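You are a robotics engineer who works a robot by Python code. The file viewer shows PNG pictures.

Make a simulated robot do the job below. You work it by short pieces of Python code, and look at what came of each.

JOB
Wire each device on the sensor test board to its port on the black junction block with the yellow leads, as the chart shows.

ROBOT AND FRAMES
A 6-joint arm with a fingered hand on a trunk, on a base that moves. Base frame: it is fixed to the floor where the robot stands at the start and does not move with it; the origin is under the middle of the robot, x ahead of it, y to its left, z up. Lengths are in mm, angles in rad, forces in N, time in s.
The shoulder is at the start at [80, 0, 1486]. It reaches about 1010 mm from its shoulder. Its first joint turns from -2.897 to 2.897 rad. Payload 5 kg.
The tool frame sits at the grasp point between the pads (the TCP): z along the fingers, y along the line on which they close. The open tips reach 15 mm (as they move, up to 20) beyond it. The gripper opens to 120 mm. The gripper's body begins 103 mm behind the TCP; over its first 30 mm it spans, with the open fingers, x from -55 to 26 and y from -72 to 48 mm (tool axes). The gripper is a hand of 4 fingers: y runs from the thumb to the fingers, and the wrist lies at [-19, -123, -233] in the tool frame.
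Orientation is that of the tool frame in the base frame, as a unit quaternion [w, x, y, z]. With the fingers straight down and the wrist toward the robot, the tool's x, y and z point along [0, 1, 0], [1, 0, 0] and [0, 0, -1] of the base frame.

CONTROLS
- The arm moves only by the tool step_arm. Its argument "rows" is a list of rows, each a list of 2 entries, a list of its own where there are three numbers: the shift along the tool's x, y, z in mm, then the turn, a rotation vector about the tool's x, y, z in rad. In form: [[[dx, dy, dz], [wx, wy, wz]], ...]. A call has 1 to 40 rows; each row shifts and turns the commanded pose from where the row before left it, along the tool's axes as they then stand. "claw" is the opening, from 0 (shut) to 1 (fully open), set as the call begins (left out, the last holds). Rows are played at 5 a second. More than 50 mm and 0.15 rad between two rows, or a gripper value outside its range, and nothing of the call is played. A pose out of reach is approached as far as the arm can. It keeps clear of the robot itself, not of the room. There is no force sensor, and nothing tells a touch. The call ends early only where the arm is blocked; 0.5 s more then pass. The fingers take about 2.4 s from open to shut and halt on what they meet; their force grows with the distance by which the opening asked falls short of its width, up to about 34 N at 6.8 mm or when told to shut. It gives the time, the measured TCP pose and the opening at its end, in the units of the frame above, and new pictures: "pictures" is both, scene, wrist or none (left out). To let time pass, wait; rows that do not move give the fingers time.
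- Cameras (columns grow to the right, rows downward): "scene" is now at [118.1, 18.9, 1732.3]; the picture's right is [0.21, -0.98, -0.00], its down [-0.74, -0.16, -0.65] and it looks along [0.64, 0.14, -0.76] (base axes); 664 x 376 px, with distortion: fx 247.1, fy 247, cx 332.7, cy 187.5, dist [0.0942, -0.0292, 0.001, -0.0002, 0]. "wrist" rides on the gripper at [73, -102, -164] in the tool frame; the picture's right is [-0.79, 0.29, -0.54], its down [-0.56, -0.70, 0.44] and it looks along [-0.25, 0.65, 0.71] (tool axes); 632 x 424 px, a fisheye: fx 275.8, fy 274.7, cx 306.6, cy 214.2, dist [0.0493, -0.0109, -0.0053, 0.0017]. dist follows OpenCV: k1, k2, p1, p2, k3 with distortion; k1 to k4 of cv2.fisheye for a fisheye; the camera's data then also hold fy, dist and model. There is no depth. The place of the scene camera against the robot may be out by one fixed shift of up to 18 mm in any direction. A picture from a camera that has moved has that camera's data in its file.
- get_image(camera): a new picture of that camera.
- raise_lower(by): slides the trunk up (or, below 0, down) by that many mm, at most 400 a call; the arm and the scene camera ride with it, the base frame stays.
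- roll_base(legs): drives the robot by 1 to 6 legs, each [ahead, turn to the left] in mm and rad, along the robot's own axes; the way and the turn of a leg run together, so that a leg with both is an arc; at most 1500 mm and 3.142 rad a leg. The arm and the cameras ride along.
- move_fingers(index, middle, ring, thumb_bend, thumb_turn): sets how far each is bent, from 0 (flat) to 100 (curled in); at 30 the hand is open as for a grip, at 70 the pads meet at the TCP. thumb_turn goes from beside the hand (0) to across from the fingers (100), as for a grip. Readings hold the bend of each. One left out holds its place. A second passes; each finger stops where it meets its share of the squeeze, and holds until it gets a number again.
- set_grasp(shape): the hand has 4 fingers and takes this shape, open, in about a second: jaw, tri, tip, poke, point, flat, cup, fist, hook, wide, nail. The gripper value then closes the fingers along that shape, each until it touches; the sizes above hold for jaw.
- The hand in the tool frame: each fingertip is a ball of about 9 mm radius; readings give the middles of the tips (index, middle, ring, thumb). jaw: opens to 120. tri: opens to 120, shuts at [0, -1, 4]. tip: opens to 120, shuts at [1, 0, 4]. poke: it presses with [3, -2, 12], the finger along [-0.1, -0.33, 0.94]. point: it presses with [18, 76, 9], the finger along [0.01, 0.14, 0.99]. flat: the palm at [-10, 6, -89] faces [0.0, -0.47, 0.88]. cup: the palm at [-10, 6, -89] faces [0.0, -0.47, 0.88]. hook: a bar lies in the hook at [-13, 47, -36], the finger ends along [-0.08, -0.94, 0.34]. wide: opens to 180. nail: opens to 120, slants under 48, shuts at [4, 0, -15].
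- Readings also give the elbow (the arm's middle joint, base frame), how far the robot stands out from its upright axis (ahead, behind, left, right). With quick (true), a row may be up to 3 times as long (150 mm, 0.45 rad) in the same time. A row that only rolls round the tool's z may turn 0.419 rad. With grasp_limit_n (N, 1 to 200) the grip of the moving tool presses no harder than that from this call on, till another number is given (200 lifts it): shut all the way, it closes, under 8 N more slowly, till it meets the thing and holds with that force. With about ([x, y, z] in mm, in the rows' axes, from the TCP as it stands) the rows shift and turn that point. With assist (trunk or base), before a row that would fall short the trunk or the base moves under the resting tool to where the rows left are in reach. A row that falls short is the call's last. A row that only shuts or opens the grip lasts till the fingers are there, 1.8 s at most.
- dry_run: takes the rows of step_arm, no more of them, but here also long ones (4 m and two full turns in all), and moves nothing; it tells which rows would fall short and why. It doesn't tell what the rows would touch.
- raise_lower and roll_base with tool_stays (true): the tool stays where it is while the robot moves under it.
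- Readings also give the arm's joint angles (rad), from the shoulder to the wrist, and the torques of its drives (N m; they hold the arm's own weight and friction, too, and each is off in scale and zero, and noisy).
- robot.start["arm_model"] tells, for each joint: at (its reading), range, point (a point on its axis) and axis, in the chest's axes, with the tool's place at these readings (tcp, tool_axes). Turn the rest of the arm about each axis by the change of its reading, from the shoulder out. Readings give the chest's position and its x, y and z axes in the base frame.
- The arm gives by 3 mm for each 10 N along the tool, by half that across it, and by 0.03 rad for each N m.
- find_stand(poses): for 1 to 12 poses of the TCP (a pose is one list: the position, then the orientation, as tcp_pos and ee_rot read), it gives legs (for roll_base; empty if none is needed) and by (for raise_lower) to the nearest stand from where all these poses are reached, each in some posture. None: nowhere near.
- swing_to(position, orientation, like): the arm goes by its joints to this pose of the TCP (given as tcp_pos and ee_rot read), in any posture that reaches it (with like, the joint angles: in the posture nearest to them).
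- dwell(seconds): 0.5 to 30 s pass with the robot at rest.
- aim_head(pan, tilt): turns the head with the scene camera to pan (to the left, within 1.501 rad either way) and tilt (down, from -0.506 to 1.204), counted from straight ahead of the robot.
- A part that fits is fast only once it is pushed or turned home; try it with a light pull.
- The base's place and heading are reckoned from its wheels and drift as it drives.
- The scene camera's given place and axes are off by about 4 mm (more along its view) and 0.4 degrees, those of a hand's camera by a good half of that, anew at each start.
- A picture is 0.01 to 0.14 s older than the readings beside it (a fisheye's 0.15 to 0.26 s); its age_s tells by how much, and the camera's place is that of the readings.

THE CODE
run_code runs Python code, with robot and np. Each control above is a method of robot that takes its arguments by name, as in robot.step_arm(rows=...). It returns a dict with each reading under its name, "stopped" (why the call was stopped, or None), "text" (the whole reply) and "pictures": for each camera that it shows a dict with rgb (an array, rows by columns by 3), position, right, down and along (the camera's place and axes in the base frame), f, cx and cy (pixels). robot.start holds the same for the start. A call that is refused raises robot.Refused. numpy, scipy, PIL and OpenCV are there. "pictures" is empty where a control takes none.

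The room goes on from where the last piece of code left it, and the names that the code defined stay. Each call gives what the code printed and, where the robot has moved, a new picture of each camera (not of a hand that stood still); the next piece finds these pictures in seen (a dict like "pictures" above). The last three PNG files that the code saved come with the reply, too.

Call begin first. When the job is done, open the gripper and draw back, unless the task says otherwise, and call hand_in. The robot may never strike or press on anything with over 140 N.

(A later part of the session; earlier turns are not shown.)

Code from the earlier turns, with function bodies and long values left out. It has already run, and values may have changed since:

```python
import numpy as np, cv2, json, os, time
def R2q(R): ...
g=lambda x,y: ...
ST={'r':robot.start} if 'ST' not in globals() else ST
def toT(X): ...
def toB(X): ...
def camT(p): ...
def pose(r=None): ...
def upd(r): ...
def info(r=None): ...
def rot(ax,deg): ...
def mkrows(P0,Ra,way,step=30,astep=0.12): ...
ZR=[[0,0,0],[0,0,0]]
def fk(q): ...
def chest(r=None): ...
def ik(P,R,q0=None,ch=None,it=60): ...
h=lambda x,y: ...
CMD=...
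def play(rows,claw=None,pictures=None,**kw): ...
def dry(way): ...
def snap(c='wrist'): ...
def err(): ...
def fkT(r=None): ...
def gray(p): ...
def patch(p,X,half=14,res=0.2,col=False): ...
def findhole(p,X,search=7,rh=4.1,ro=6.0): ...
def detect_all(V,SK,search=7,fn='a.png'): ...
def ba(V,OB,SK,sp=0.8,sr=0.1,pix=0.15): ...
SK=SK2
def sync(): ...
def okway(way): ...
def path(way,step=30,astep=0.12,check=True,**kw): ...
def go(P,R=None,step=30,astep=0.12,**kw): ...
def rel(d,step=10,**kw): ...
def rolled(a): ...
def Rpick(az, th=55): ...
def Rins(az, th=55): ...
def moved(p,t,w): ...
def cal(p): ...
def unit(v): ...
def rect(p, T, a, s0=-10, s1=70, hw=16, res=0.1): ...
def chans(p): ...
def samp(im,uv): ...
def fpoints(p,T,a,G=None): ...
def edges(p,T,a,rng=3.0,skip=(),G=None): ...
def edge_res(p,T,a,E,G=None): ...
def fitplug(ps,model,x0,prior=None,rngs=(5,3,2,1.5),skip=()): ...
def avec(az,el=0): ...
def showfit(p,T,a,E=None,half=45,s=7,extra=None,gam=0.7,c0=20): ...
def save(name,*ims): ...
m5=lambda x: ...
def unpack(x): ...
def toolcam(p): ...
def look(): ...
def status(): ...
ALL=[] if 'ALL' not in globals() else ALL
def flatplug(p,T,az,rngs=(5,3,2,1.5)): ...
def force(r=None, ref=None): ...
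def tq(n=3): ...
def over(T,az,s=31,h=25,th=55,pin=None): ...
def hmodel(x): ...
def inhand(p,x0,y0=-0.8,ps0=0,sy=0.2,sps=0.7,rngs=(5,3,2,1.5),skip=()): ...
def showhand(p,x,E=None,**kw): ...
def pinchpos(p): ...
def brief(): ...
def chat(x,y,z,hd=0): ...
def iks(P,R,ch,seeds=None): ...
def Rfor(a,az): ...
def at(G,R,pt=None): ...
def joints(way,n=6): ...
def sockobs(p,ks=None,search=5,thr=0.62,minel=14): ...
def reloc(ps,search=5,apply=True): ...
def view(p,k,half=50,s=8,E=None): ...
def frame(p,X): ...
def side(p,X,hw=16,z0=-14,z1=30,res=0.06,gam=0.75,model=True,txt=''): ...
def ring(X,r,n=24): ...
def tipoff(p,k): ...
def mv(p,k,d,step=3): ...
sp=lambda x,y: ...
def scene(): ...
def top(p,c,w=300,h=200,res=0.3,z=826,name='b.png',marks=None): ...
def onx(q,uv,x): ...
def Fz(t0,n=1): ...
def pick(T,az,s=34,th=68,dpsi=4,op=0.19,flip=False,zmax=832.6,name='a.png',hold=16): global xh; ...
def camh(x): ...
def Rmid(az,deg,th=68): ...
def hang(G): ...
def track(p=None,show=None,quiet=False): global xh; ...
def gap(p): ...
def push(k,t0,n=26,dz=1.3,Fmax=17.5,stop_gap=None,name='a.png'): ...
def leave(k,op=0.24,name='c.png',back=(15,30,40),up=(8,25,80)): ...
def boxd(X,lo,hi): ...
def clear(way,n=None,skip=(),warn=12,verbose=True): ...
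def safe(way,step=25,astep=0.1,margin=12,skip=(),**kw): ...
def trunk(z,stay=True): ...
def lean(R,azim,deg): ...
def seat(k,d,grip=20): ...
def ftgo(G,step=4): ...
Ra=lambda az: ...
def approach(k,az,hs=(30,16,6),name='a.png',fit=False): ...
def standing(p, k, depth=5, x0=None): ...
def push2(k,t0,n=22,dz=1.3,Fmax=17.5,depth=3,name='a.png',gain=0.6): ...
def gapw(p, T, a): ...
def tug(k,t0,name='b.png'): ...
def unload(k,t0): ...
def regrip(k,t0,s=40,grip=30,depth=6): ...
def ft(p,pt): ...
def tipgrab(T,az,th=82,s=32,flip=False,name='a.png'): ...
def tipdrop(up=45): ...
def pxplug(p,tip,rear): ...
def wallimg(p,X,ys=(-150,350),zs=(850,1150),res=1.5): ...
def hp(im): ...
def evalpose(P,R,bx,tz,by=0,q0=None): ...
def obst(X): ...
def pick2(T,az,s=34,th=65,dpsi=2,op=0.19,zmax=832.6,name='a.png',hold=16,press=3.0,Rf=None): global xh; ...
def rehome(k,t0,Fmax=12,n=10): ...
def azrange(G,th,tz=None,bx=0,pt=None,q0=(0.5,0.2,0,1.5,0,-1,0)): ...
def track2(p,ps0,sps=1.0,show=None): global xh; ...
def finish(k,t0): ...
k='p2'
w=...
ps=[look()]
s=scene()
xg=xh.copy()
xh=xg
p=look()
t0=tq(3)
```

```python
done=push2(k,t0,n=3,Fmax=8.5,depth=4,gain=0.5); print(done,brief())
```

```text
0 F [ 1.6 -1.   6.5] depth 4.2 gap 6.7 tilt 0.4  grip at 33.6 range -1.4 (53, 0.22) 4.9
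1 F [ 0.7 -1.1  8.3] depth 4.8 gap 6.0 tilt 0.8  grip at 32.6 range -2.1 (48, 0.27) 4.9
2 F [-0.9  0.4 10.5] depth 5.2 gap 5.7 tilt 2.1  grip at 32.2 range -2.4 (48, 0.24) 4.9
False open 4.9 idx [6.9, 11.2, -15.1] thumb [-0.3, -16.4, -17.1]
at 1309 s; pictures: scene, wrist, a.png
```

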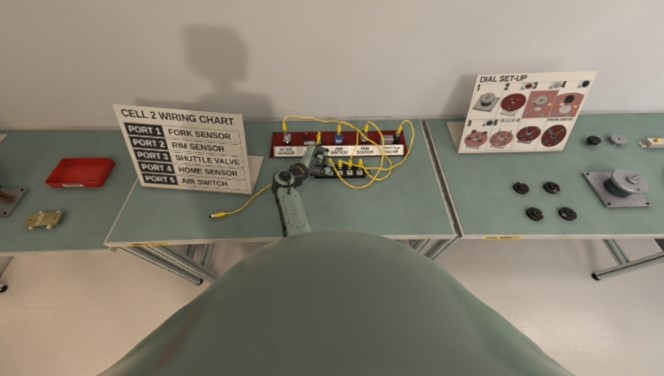

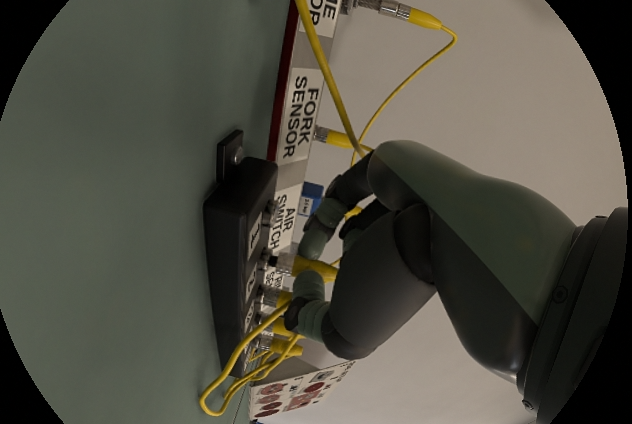

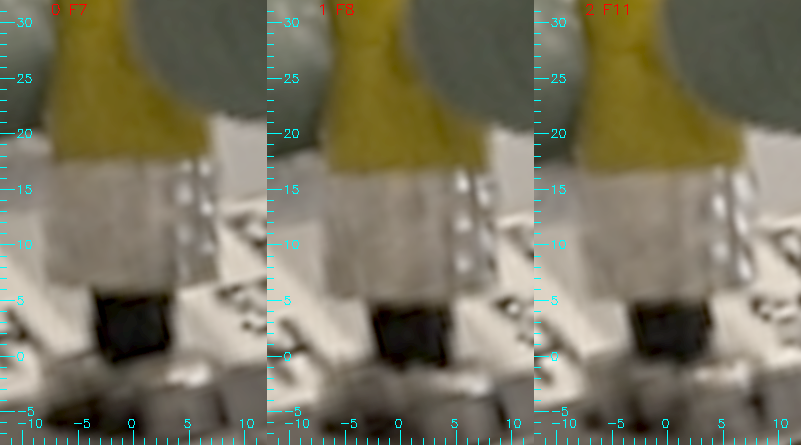

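```python
src='''
def regrip2(k,t0,s=39,grip=30,depth=5):
    print('unloaded',unload(k,t0)); play([ZR]*4,claw=0.17); p=look()
    for it in range(3):
        x,(Tw,aw),E,q=standing(p,k,depth=depth); er,el=frame(p,SK[k])
        G=Tw-s*aw; G=G-er*((G-SK[k])@er)
        g_=p['R'].T@(G-p['P']); print(np.round(x,1),q,g_.round(1))
        if it<2: rel((1.0,0.6)[it]*(p['R']@(g_-np.array([4,-2.2,-16.7]))),step=4); p=look()
    mv(p,k,[0,0,1.2]); mv(p,k,[0,0,-1.2]); t0=tq(3)
    play([ZR]*5,claw=0.0,grasp_limit_n=7); play([ZR]*5,claw=0.0,grasp_limit_n=grip); p=look(); print(brief(),force(ref=t0),standing(p,k,depth=depth)[0]); return t0
'''
exec(src); open('lib26.py','w').write(src)
t0=regrip2(k,t0)
p=look(); save('a.png',side(p,SK[k],hw=20,z0=-10,z1=50,res=0.09,model=None,gam=0.6))
```

```text
unloaded [ 1.588  0.015 -2.074]
[ 0.4  4.3  2.5 -0.4  0. ] (49, 0.16) [ -3.   -3.9 -16.7]
[0.7 5.1 1.3 0.1 0. ] (60, 0.2) [  4.   -1.8 -15.9]
[-0.1  4.6  3.6 -0.3  0. ] (61, 0.17) [  3.5  -1.6 -16. ]
open 6.5 idx [4.9, 11.8, -14.0] thumb [3.2, -14.5, -16.2] [ 1.968  0.511 -0.065] [ 0.687  3.963  1.77  -2.698  0.016]
at 1318 s; pictures: scene, wrist, a.png
```

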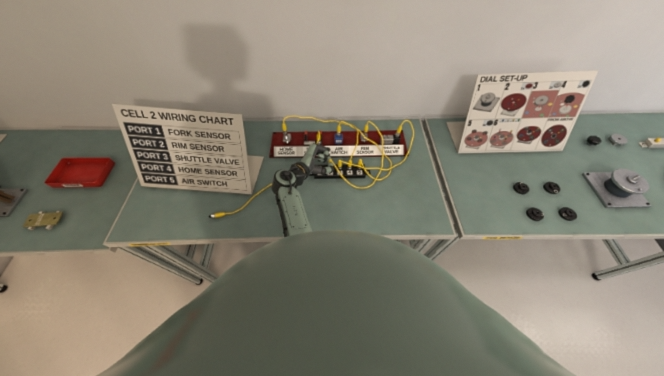

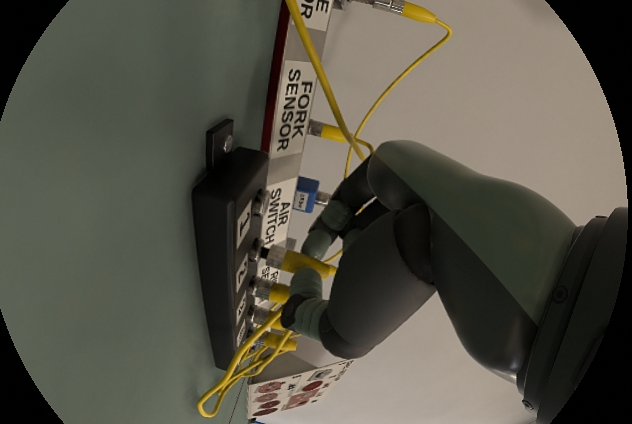

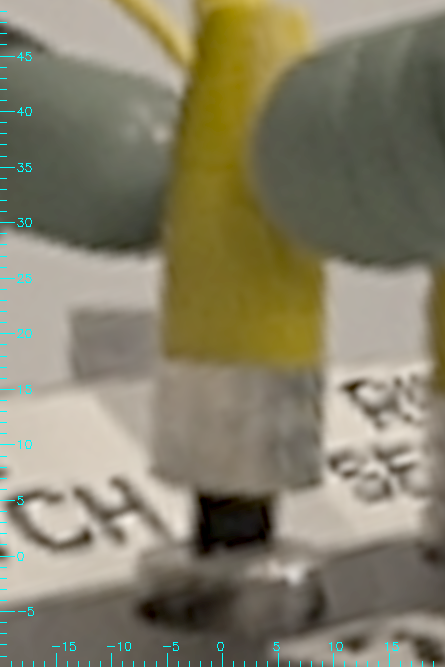

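```python
mv(p,k,[0,-1.0,0])
done=push2(k,t0,Fmax=20,depth=4.8,gain=0.4,n=16); print(done,brief(),pose()[0]-CMD[0])
```

```text
0 F [ 1.3 -0.4  2.6] depth 3.4 gap 5.4 tilt -1.4  grip at 38.3 range 0.0 (52, 0.2) 6.5
1 F [-0.3  0.7  6.5] depth 3.8 gap 5.5 tilt -1.4  grip at 38.4 range -0.2 (52, 0.2) 6.5
2 F [ 1.8 -0.9  6.3] depth 5.0 gap 5.4 tilt -0.9  grip at 37.9 range -1.5 (52, 0.2) 6.5
3 F [-0.6  0.2  8.9] depth 5.6 gap 5.0 tilt -1.1  grip at 38.0 range -1.0 (52, 0.22) 6.5
4 F [-0.6  0.4 11.1] depth 5.3 gap 4.7 tilt -0.2  grip at 37.8 range -1.0 (49, 0.21) 6.5
5 F [ 0.4 -0.5 12.1] depth 5.6 gap 4.4 tilt -0.0  grip at 37.6 range -1.2 (52, 0.24) 6.5
6 F [ 1.5 -0.8 13.6] depth 5.9 gap 4.4 tilt 0.0  grip at 37.2 range -0.4 (50, 0.21) 6.3
7 F [ 0.8 -0.8 10. ] depth 8.6 gap 1.8 tilt 0.2  grip at 36.4 range -1.5 (42, 0.21) 6.3
8 F [-2.1  1.5 12.5] depth 8.7 gap 0.0 tilt 0.1  grip at 36.0 range -0.5 (42, 0.21) 6.3
9 F [-0.7 -1.1 13.7] depth 10.0 gap 0.0 tilt 0.0  grip at 37.2 range -0.6 (41, 0.29) 6.3
True open 6.3 idx [4.9, 11.8, -14.0] thumb [0.6, -15.0, -17.1] [0.489 1.468 4.328]
at 1323 s; pictures: scene, wrist, a.png
```

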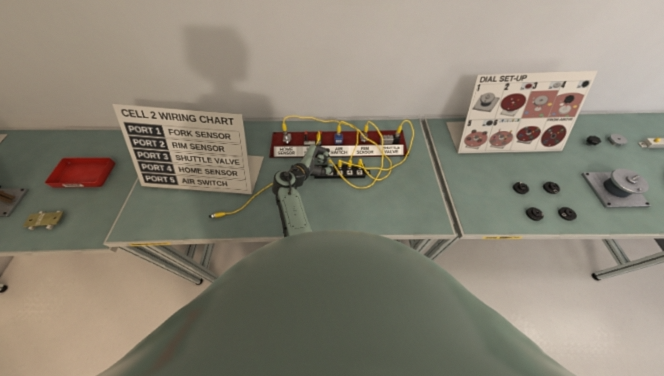

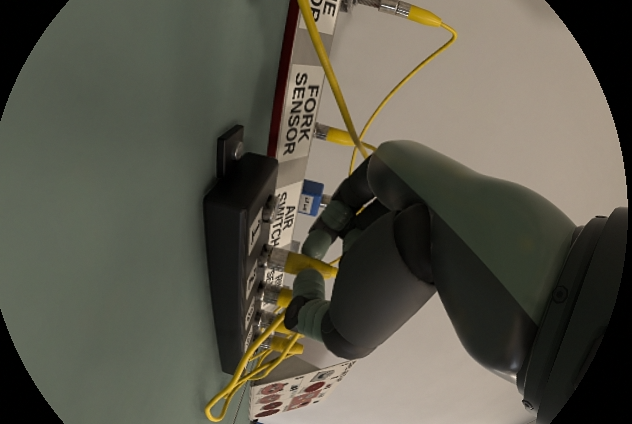

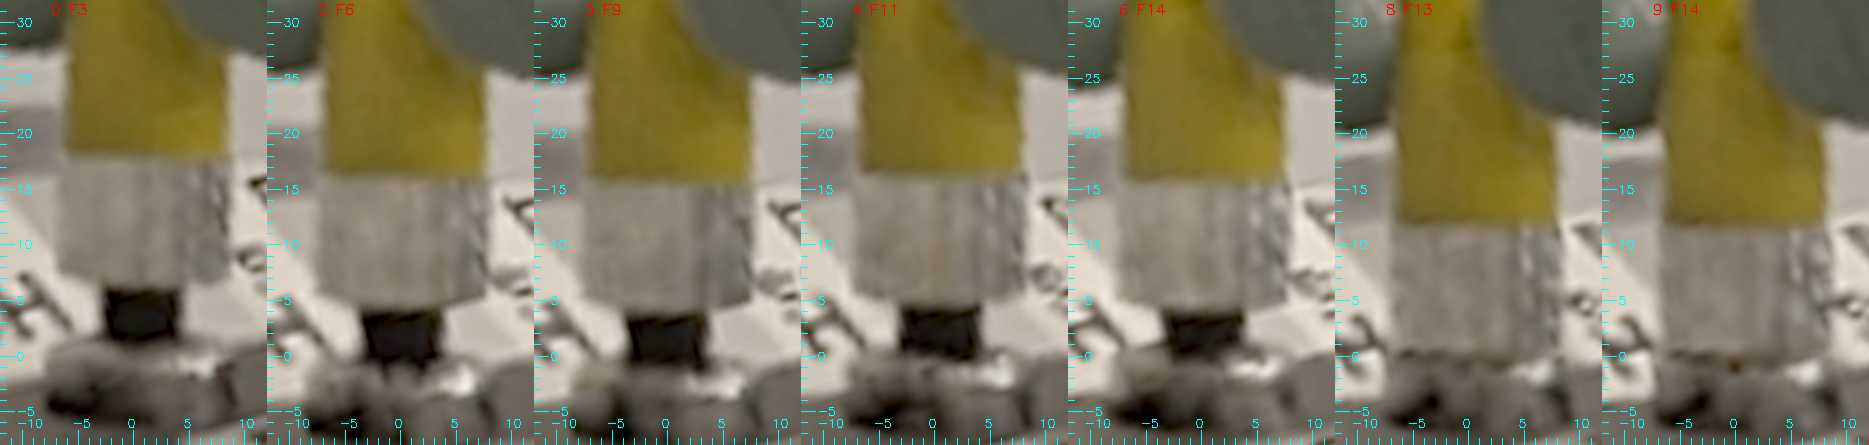

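```python
mv(ALL[-1],k,[0,0,-1.2]); finish(k,t0)
```

```text
[ 0.044  0.366 17.299]
tug F 10.1 gap 0.0 depth 9.4
tug F 4.6 gap 0.0 depth 10.2
tug F 0.2 gap 0.0 depth 10.4
tug F -2.3 gap 0.0 depth 10.0
tug F -5.0 gap 0.0 depth 9.2
held True
pressed [-3.603  1.322 16.373] 8.003691879160215
rest [2.243 0.747 4.377] [1.1 1.4 1.9]
at 1334 s; pictures: scene, wrist, b.png, a.png, c.png
```

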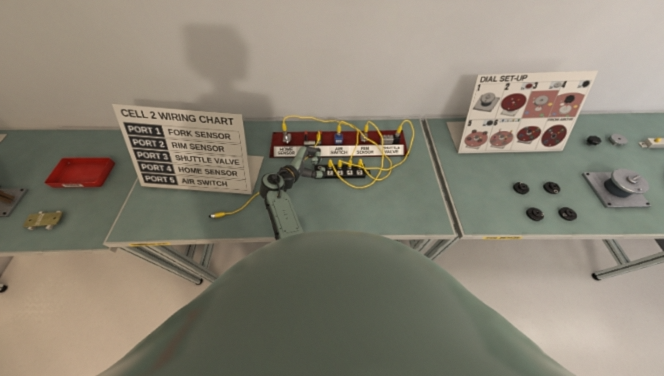

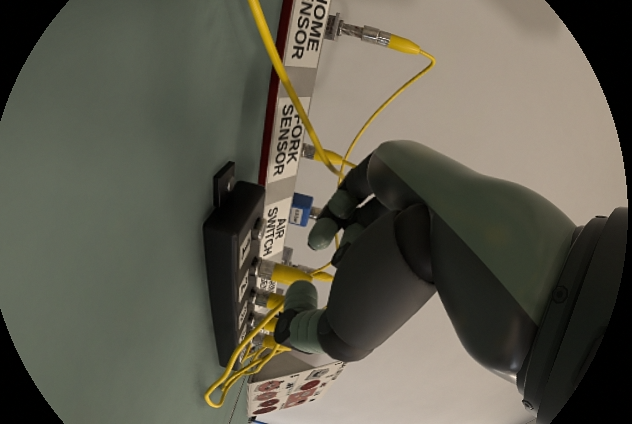

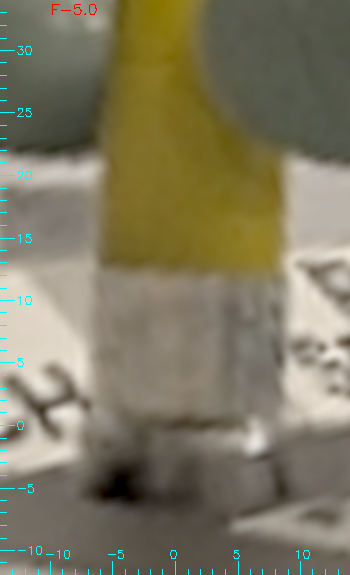

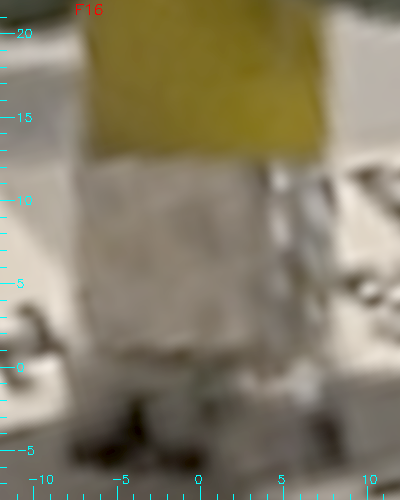

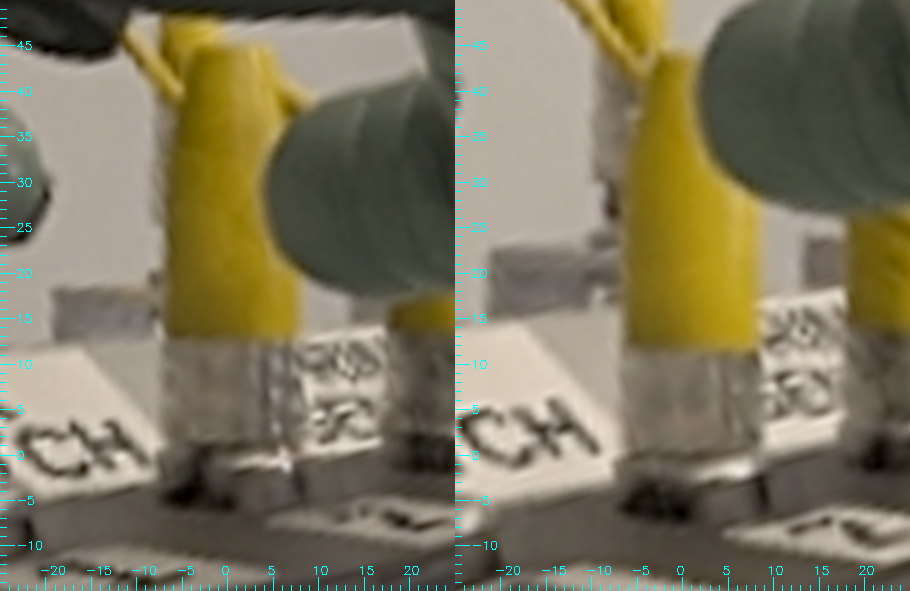

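```python
safe([(CMD[0]+[-15,0,25],None),(CMD[0]+[-60,-10,80],None)],step=12,margin=5)
safe([at((570,130,990),Rmid(105,40,65))],step=25,margin=8); trunk(1486)
safe([at((505,330,920),Rpick(103,65)),at((508,395,885),Rpick(103,65))],step=25,margin=8)
p=look(); T,a,az,E,q=flatplug(p,(503,449),102,rngs=(9,6,4,2,1.5)); print(T,az,q); save('a.png',showfit(p,T,a,E,half=60,s=5))
```

```text
q [-0.42  0.22  0.    1.43 -1.17 -1.08  0.08] e 0.0 elbow z 1032
  q [-0.45  0.12  0.    1.73 -1.09 -1.18 -0.11] e 0.0 elbow z 1021
  clearance {'p2': (46.7, 'ipip', 0), 'block': (53.9, 'ipip', 0), 'p1': (56.3, 'ipip', 0), 'table': (57.1, 'cam', 0)}
  q [-0.35  0.15  0.    2.1  -0.26 -1.6  -0.1 ] e 0.0 elbow z 1024
  clearance {}
trunk 1485.0
  q [-0.53  0.01  0.    1.76  0.17 -1.02  0.42] e 0.0 elbow z 1078
  q [-0.66  0.1   0.    1.55  0.07 -0.89  0.55] e 0.0 elbow z 1083
  clearance {'table': (54.4, 'rpip', 1), 'chart': (54.9, 'knuckR', 1)}
[501.896 448.625 829.6  ] 101.56193466076024 (79, 0.1)
at 1343 s; pictures: scene, wrist, a.png
```

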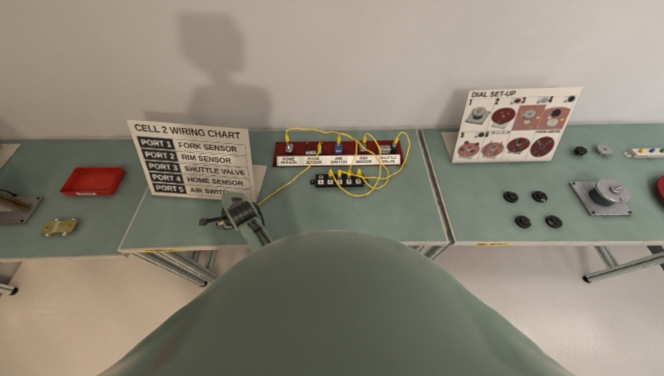

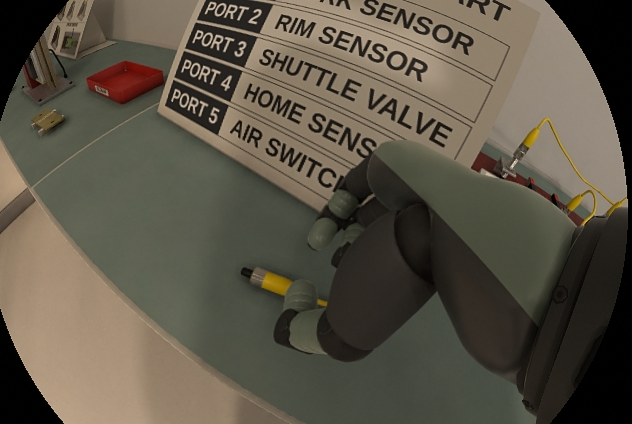

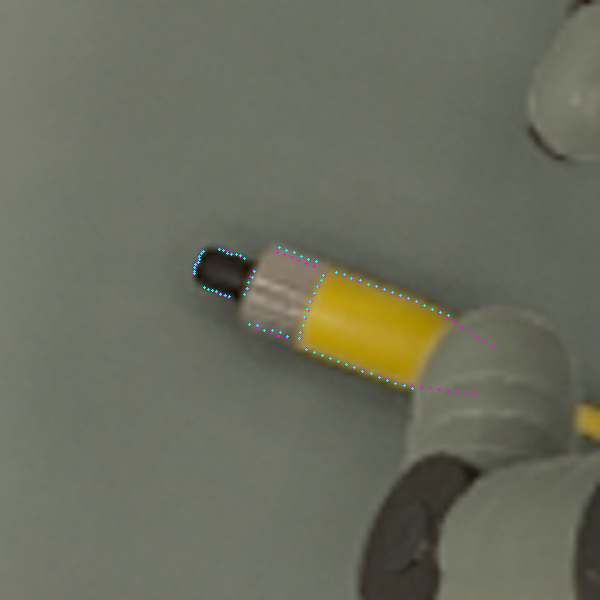

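```python
pick2(T,az,s=34,th=65,dpsi=2)
Th,ah=hmodel(xh); th_=xh[3]; k='p1'
assert ST['r']['opening']>6.5 and xh[1]<3.5
w=[at((510,420,920),Rmid(103,10,th_),Th),at((535,330,1050),Rmid(104,55,th_),Th),at((570,200,1060),Rfor(ah,105),Th)]
safe(w,step=22,astep=0.12,margin=0); p,E=track(); ps=[p]
s=scene(); save('b.png',cv2.resize(s['rgb'][60:260,170:440],None,fx=4,fy=4,interpolation=cv2.INTER_CUBIC))
```

```text
plug [500.741 449.838 829.6  ] 101.66336681715363 (71, 0.19) [ -0.667   0.047 -20.309]
touch 5 [0.012 0.793 2.934] contact z 829.8 [507.906 416.29  830.887] open 23.9 idx [4.6, 21.1, -14.2] thumb [3.4, -22.4, -16.9]
shut [0.615 1.368 1.013] open 9.7 idx [5.5, 10.4, -15.1] thumb [4.1, -18.0, -17.9]
lift open 8.7 idx [5.5, 10.4, -15.1] thumb [3.5, -17.3, -15.7]
hand [32.132  2.088 -4.412 65.39  -3.48 ] (68, 0.12) tip [496.636 448.412 837.411] axis [-0.288  0.958  0.01 ] camh 27 open 6.4 idx [4.9, 10.8, -14.2] thumb [3.5, -17.3, -15.7]
Traceback (most recent call last):
  File "code206", line 3, in <module>
    assert ST['r']['opening']>6.5 and xh[1]<3.5
           ^^^^^^^^^^^^^^^^^^^^^^^^^^^^^^^^^^^^
AssertionError
at 1356 s; pictures: scene, wrist, a.png
```

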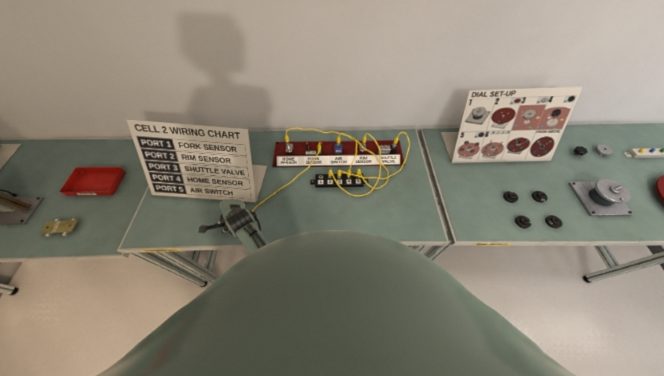

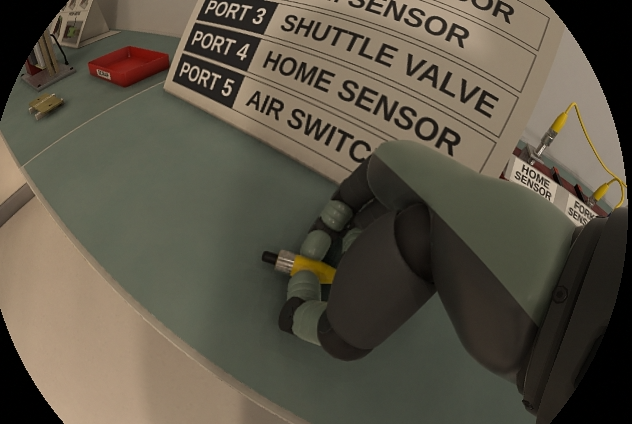

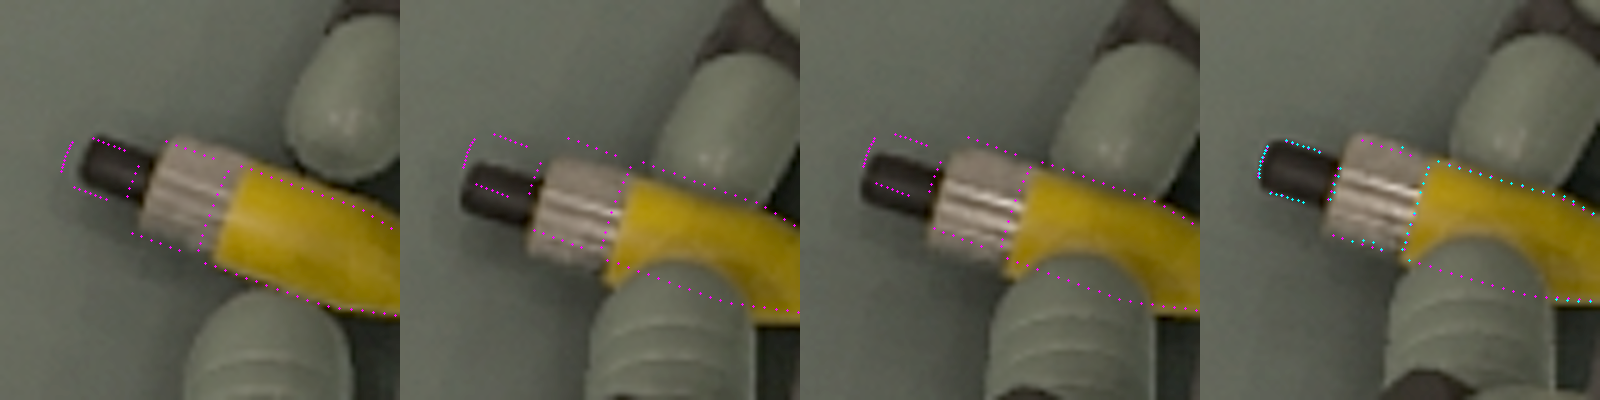

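```python
rel([0,0,-6.5],step=4); play([ZR]*3,claw=0.14,grasp_limit_n=5); play([ZR]*2,claw=0.19); rel([0,0,16],step=8); robot.dwell(seconds=2)
p=look(); T,a,az,E,q=flatplug(p,(498,448),104,rngs=(7,5,3,2,1.5)); print(T,az,q)
assert q[0]>40
pick2(T,az,s=35,th=65,dpsi=2,press=3.5)
```

```text
[503.636 448.316 829.6  ] 100.41034578827016 (73, 0.1)
plug [504.456 448.691 829.6  ] 100.17023842773116 (72, 0.1) [ -0.266  -3.139 -19.66 ]
touch 7 [ 0.125 -0.199  5.754] contact z 829.9 [510.263 412.262 832.146] open 23.0 idx [3.3, 20.6, -14.2] thumb [3.3, -20.9, -16.1]
shut [0.597 1.438 2.82 ] open 10.8 idx [5.7, 12.4, -14.9] thumb [3.0, -18.4, -18.1]
lift open 9.3 idx [5.7, 12.4, -14.9] thumb [2.2, -17.8, -17.8]
hand [37.227  0.936 -4.494 63.515 -2.685] (71, 0.1) tip [497.706 446.383 833.827] axis [-0.258  0.966 -0.022] camh 38 open 8.2 idx [5.3, 10.4, -14.3] thumb [2.9, -16.7, -16.6]
at 1376 s; pictures: scene, wrist, a.png
```

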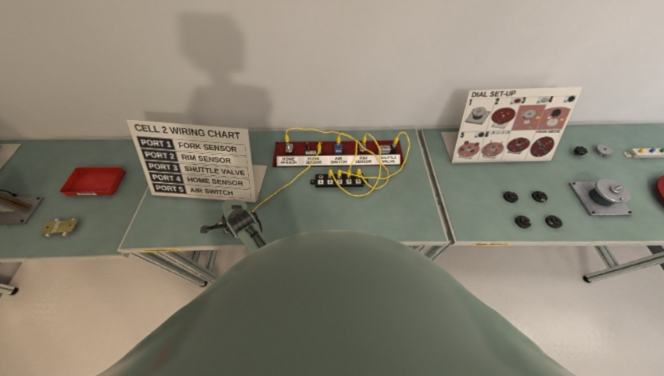

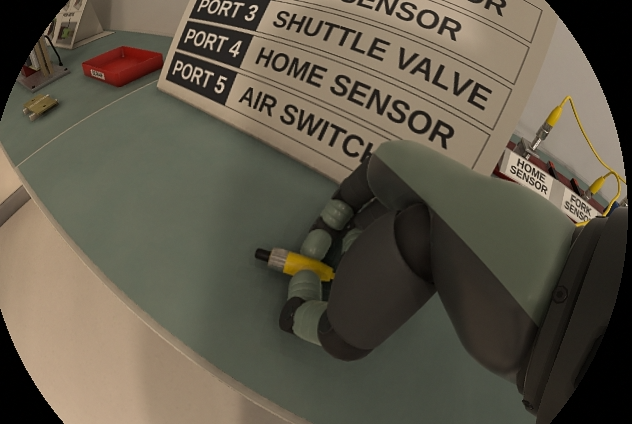

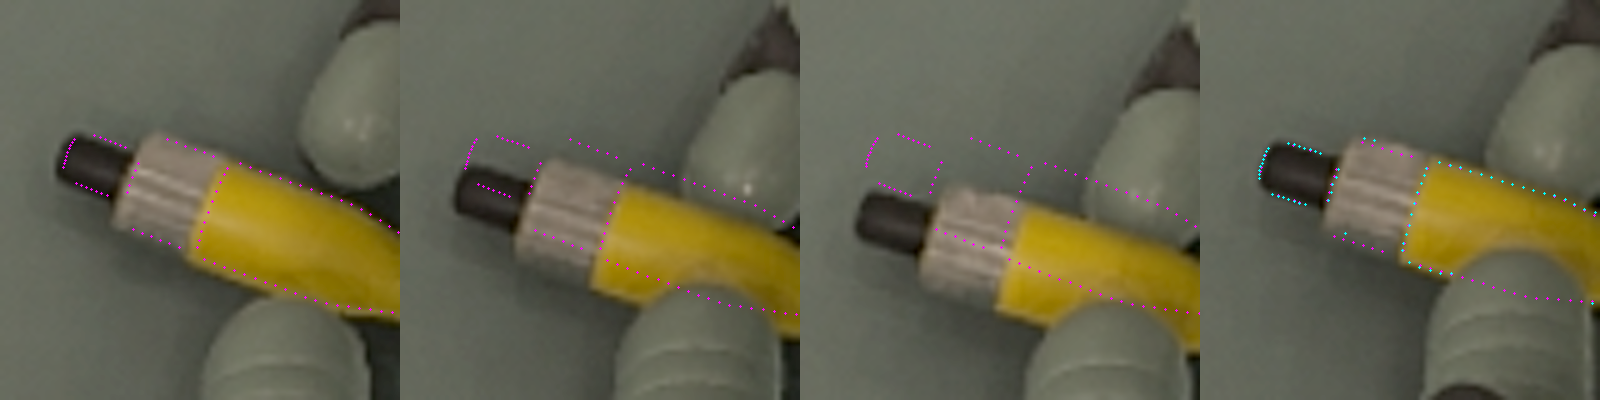

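```python
Th,ah=hmodel(xh); th_=xh[3]; k='p1'
w=[at((510,420,920),Rmid(103,10,th_),Th),at((535,330,1050),Rmid(104,55,th_),Th),at((570,200,1060),Rfor(ah,105),Th)]
safe(w,step=22,astep=0.12,margin=0); p,E=track(); ps=[p]
s=scene(); save('b.png',cv2.resize(s['rgb'][60:260,170:440],None,fx=4,fy=4,interpolation=cv2.INTER_CUBIC))
```

```text
q [-0.67  0.15  0.    1.65 -0.06 -1.11  0.55] e 0.0 elbow z 1088
  q [-0.83  0.38  0.    1.8  -0.72 -1.74  0.13] e 0.0 elbow z 1120
  q [-0.82  0.27  0.    1.72 -1.2  -1.57 -0.12] e 0.0 elbow z 1103
  clearance {'table': (37.1, 'rpip', 0), 'chart': (41.3, 'knuckR', 0)}
hand [37.709  1.412 -4.534 64.414 -1.656] (66, 0.19) tip [ 569.83   198.771 1060.942] axis [ 0.011  0.026 -1.   ] camh 38 open 6.7 idx [5.3, 10.4, -14.3] thumb [4.0, -17.3, -17.0]
at 1380 s; pictures: scene, wrist, b.png
```

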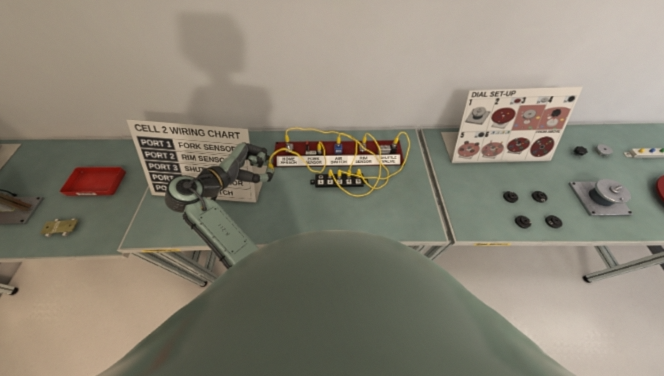

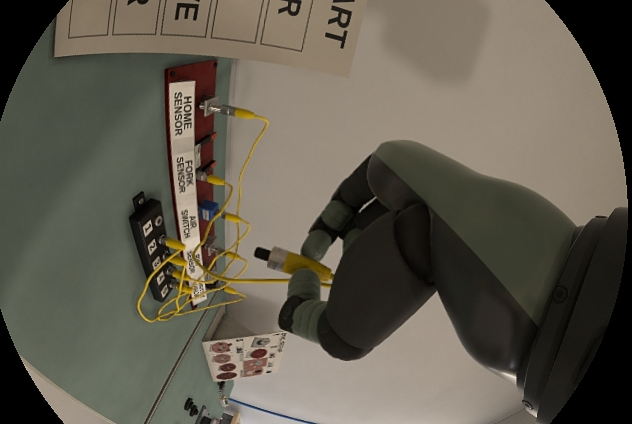

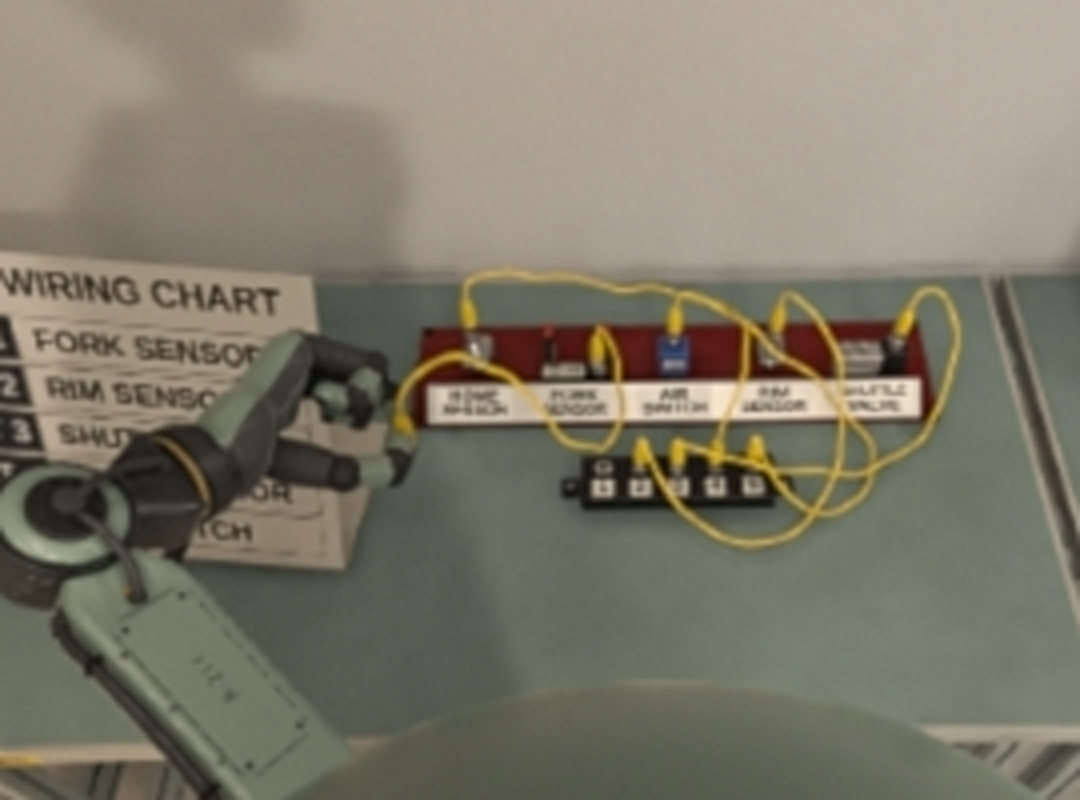

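```python
Th,ah=hmodel(xh); R0=Rfor(ah,105)
w=[at((580,150,1170),R0,Th),at((600,-110,1165),R0,Th)]
safe(w,step=22,margin=5); s1=scene(); ps.append(look())
safe([at((590,-130,1050),R0,Th),at((590,-110,960),R0,Th)],step=15,margin=5); p,E=track(); ps.append(p)
s=scene(); save('b.png',*[cv2.resize(q_['rgb'][80:250,260:440],None,fx=4,fy=4,interpolation=cv2.INTER_CUBIC) for q_ in (s1,s)])
```

```text
q [-0.73  0.34  0.    1.98 -1.17 -1.63 -0.48] e 0.0 elbow z 1114
  q [-0.1   0.15  0.    2.25 -0.69 -1.33 -0.8 ] e 0.0 elbow z 1088
  clearance {}
  q [-0.05 -0.03  0.    2.08 -0.74 -1.03 -0.58] e 0.0 elbow z 1077
  q [-0.11 -0.08  0.    1.86 -0.92 -0.89 -0.29] e 0.0 elbow z 1076
  clearance {}
hand [37.898  1.869 -4.721 66.223 -2.244] (68, 0.15) tip [ 589.265 -108.968  959.576] axis [-0.021  0.028 -0.999] camh 32 open 6.7 idx [5.3, 10.4, -14.3] thumb [4.0, -17.3, -17.0]
at 1388 s; pictures: scene, wrist, b.png
```

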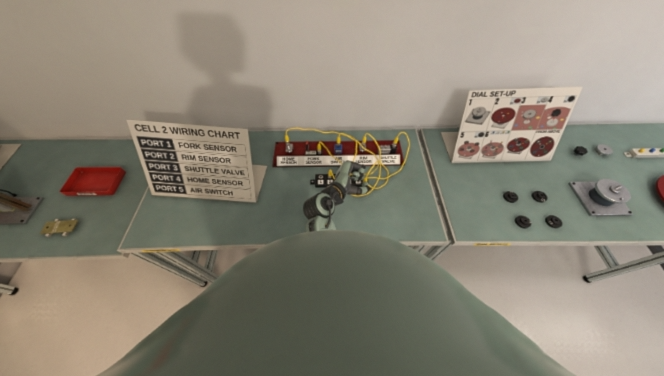

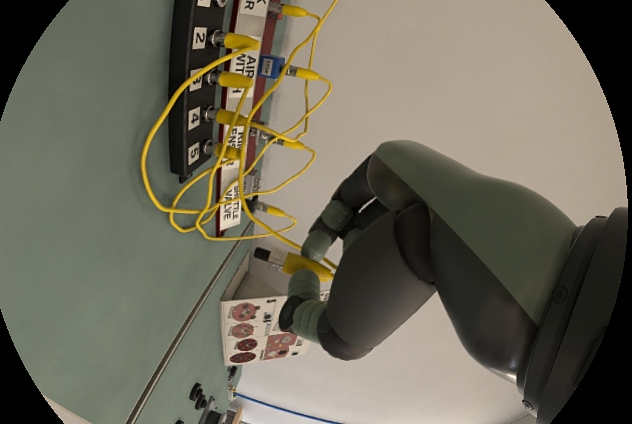

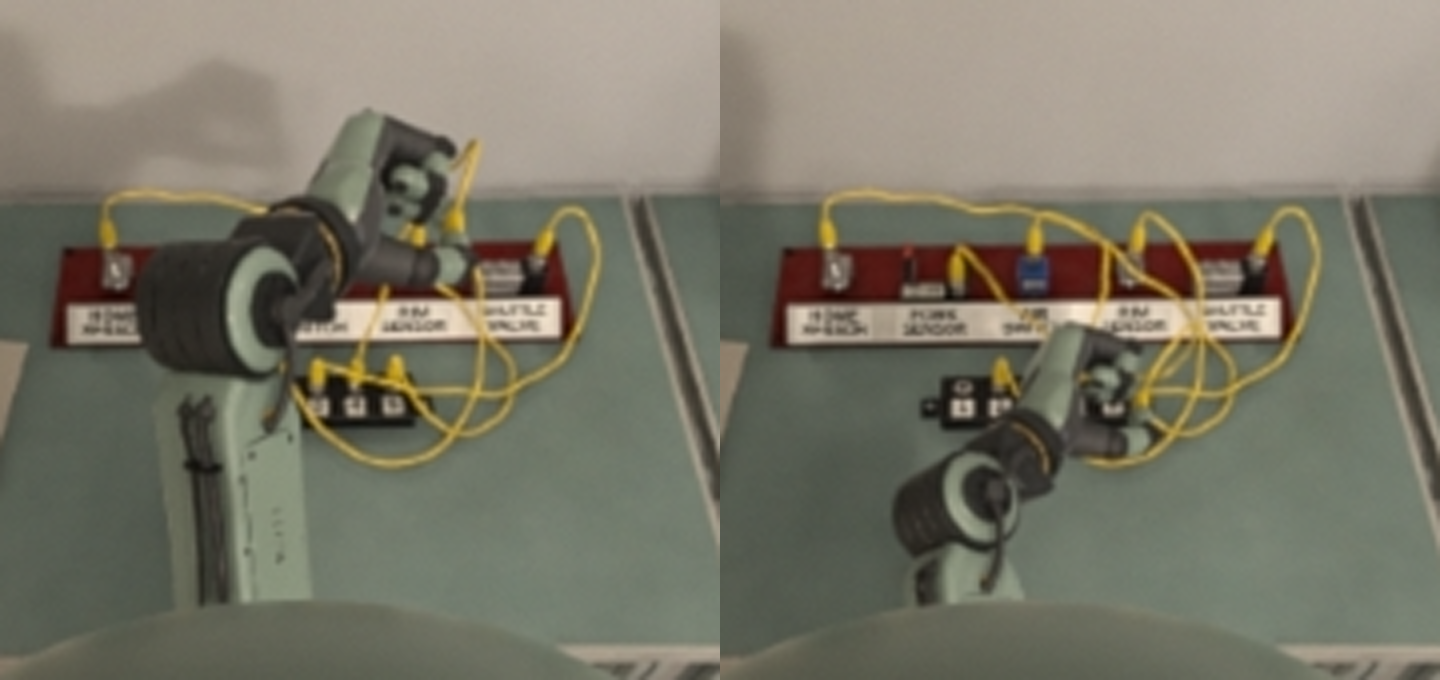

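```python
Th,ah=hmodel(xh); R0=Rfor(ah,107)
safe([at((605,-20,930),R0,Th),at((640,65,920),R0,Th)],step=15,margin=5); ps=[look()]
trunk(1410); p,E=track(); ps.append(p); Th,ah=hmodel(xh); R0=Rfor(ah,107)
safe([at(SK[k]+[-25,8,75],R0,Th)],step=12,margin=3); ps.append(look())
safe([at(SK[k]+[0,3,55],R0,Th)],step=12,margin=3); xg=xh.copy(); p,E=track(show='a.png'); ps.append(p)
for q_ in ps: print({k_:v[2].round(1) for k_,v in sockobs(q_,['p1']).items()})
s=scene(); save('b.png',cv2.resize(s['rgb'][50:250,200:470],None,fx=4,fy=4,interpolation=cv2.INTER_CUBIC))
clear([at(SK[k]+[0,0,-10],R0,Th)],skip=(k,))
```

```text
q [-0.34 -0.02  0.    1.68 -1.14 -0.99 -0.04] e 0.0 elbow z 1077
  q [-0.5   0.15  0.    1.45 -1.21 -1.11  0.09] e 0.0 elbow z 1088
  clearance {}
trunk 1411.5
hand [38.04   2.197 -4.554 66.632 -2.38 ] (65, 0.2) tip [639.689  64.16  920.574] axis [-0.005  0.008 -1.   ] camh 31 open 6.7 idx [5.3, 10.4, -14.3] thumb [4.0, -17.3, -17.0]
  q [-0.45  0.26  0.    1.53 -1.12 -1.14 -0.12] e 0.0 elbow z 1028
  clearance {}
  q [-0.42  0.31  0.    1.41 -1.15 -1.08 -0.05] e 0.0 elbow z 1035
  clearance {}
hand [37.687  2.583 -4.296 65.25  -2.943] (65, 0.11) tip [713.949  56.506 905.761] axis [-0.006 -0.02  -1.   ] camh 33 open 6.6 idx [5.3, 10.4, -14.3] thumb [3.6, -16.6, -16.0]
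{}
{}
{'p1': array([ 1. , -0.6,  0. ])}
{'p1': array([ 1. , -2.2,  0. ])}
  q [-0.41  0.32  0.    1.2  -1.25 -1.    0.16] e 0.0 elbow z 1036
  clearance {'block': (23.7, 'thumbIP', 0), 'table': (27.8, 'cam', 0), 'p2': (37.2, 'thumbIP', 0), 'strip': (48.3, 'ipip', 0), 'board': (54.5, 'ipip', 0)}
at 1396 s; pictures: scene, wrist, a.png, b.png
```

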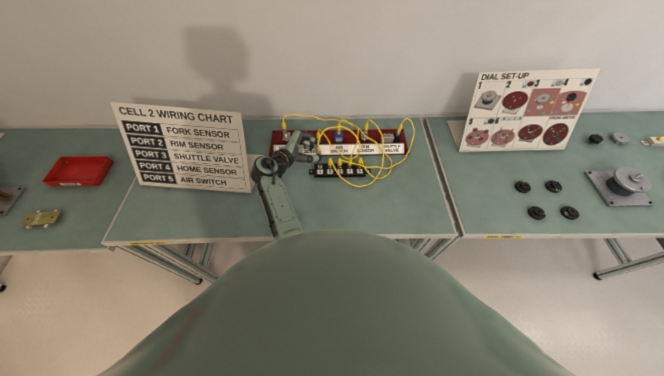

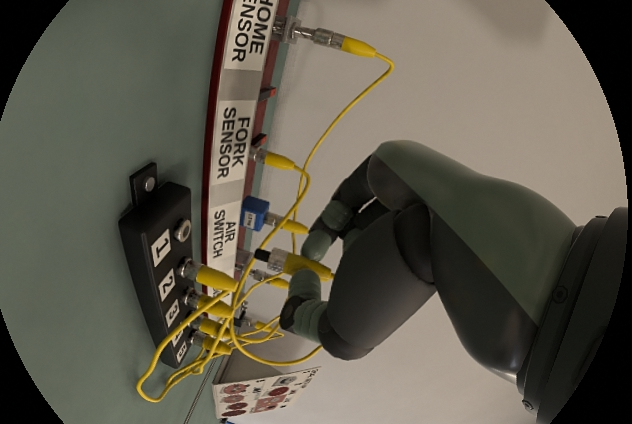

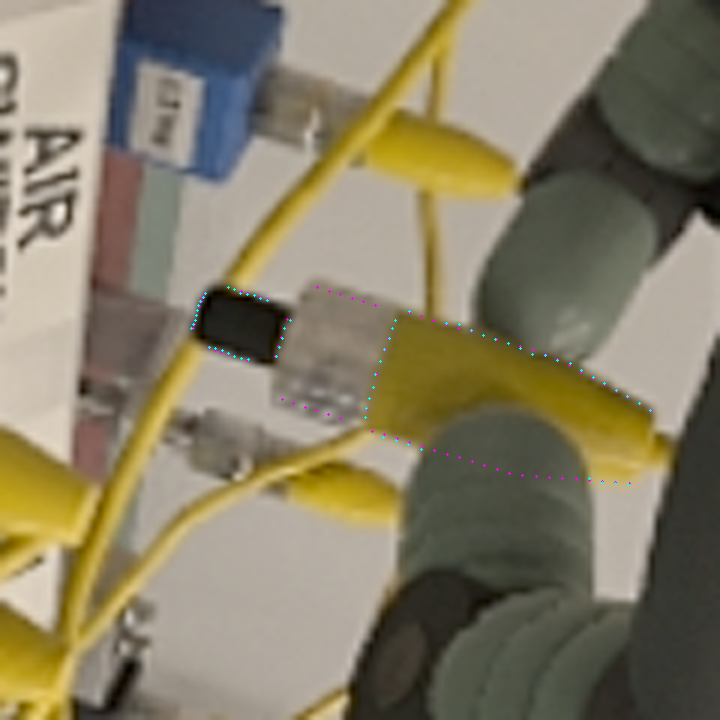

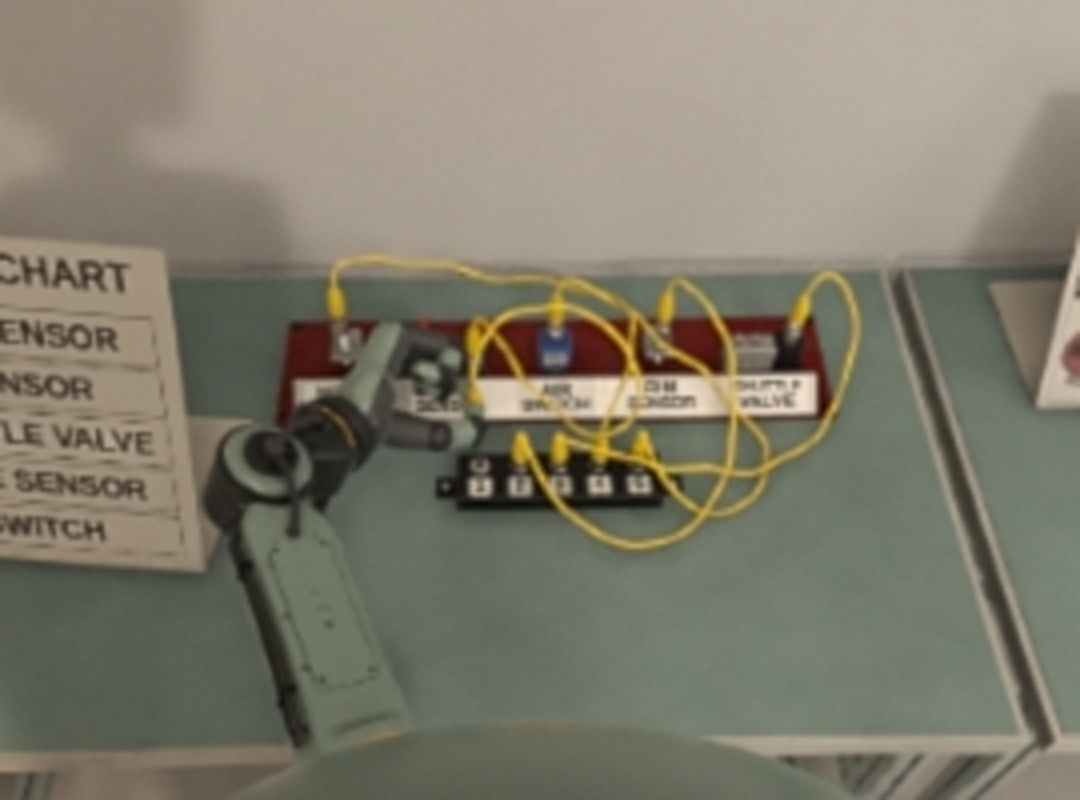

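```python
SK[k]=SK[k]+[0.5,-0.7,0]
p=approach(k,107); xg=xh.copy(); track(p); xh=xg
```

```text
off [ 0.31   0.082 30.004] [ 0.534 -0.041] mean [ 0.155  0.041 30.002] open 6.6 idx [5.3, 10.4, -14.3] thumb [3.6, -16.6, -16.0]
   off [-0.398  0.579 17.035] [ 0.618 -0.042] mean [-0.133  0.193 16.345] open 6.6 idx [5.3, 10.4, -14.3] thumb [3.6, -16.6, -16.0]
   off [-0.438  1.424  6.466] [ 0.509 -0.108] mean [-0.11   0.356  6.117] open 6.6 idx [5.3, 10.4, -14.3] thumb [3.6, -16.6, -16.0]
hand [37.674  2.663 -4.261 65.311 -2.988] (63, 0.2) tip [711.304  54.272 856.835] axis [ 0.007 -0.004 -1.   ] camh 33 open 6.6 idx [5.3, 10.4, -14.3] thumb [3.6, -16.6, -16.0]
at 1401 s; pictures: scene, wrist, a.png
```

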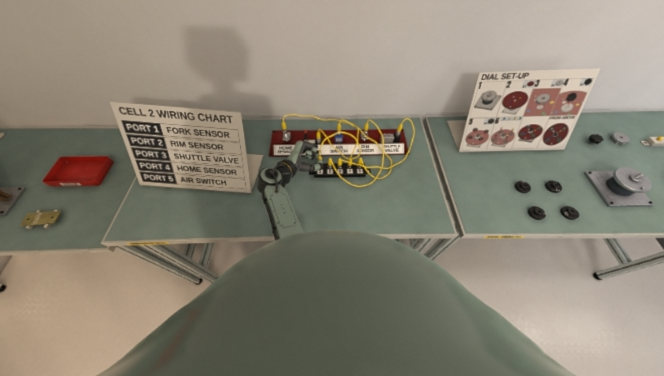

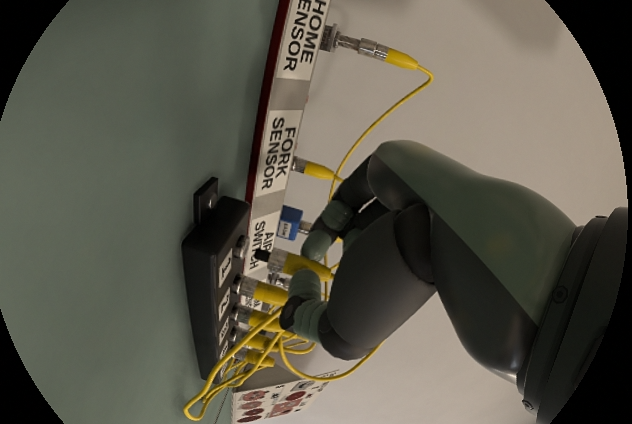

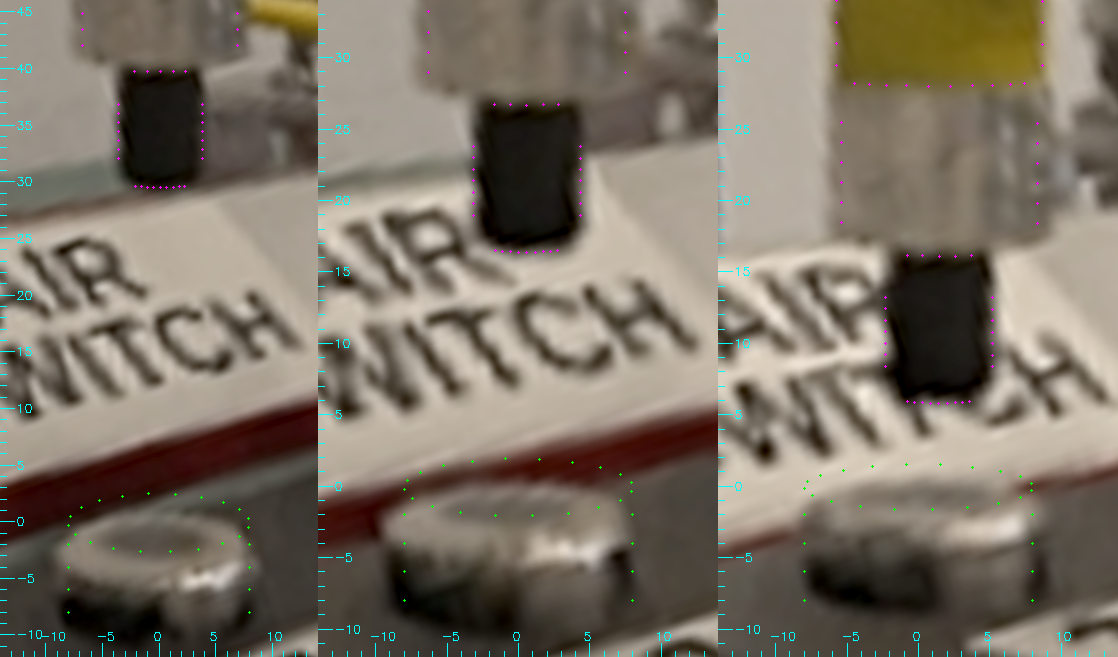

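```python
mv(p,k,[0,-1.35,-3.8]); mv(p,k,[0,0,-1.2]); t0=tq(3); p=look(); print(tipoff(p,k))
save('a.png',side(p,SK[k],z0=-12,z1=24,res=0.06,hw=14,gam=0.6))
```

```text
(array([-0.32 ,  0.802,  1.644]), array([ 0.56 , -0.028]))
at 1403 s; pictures: scene, wrist, a.png
```

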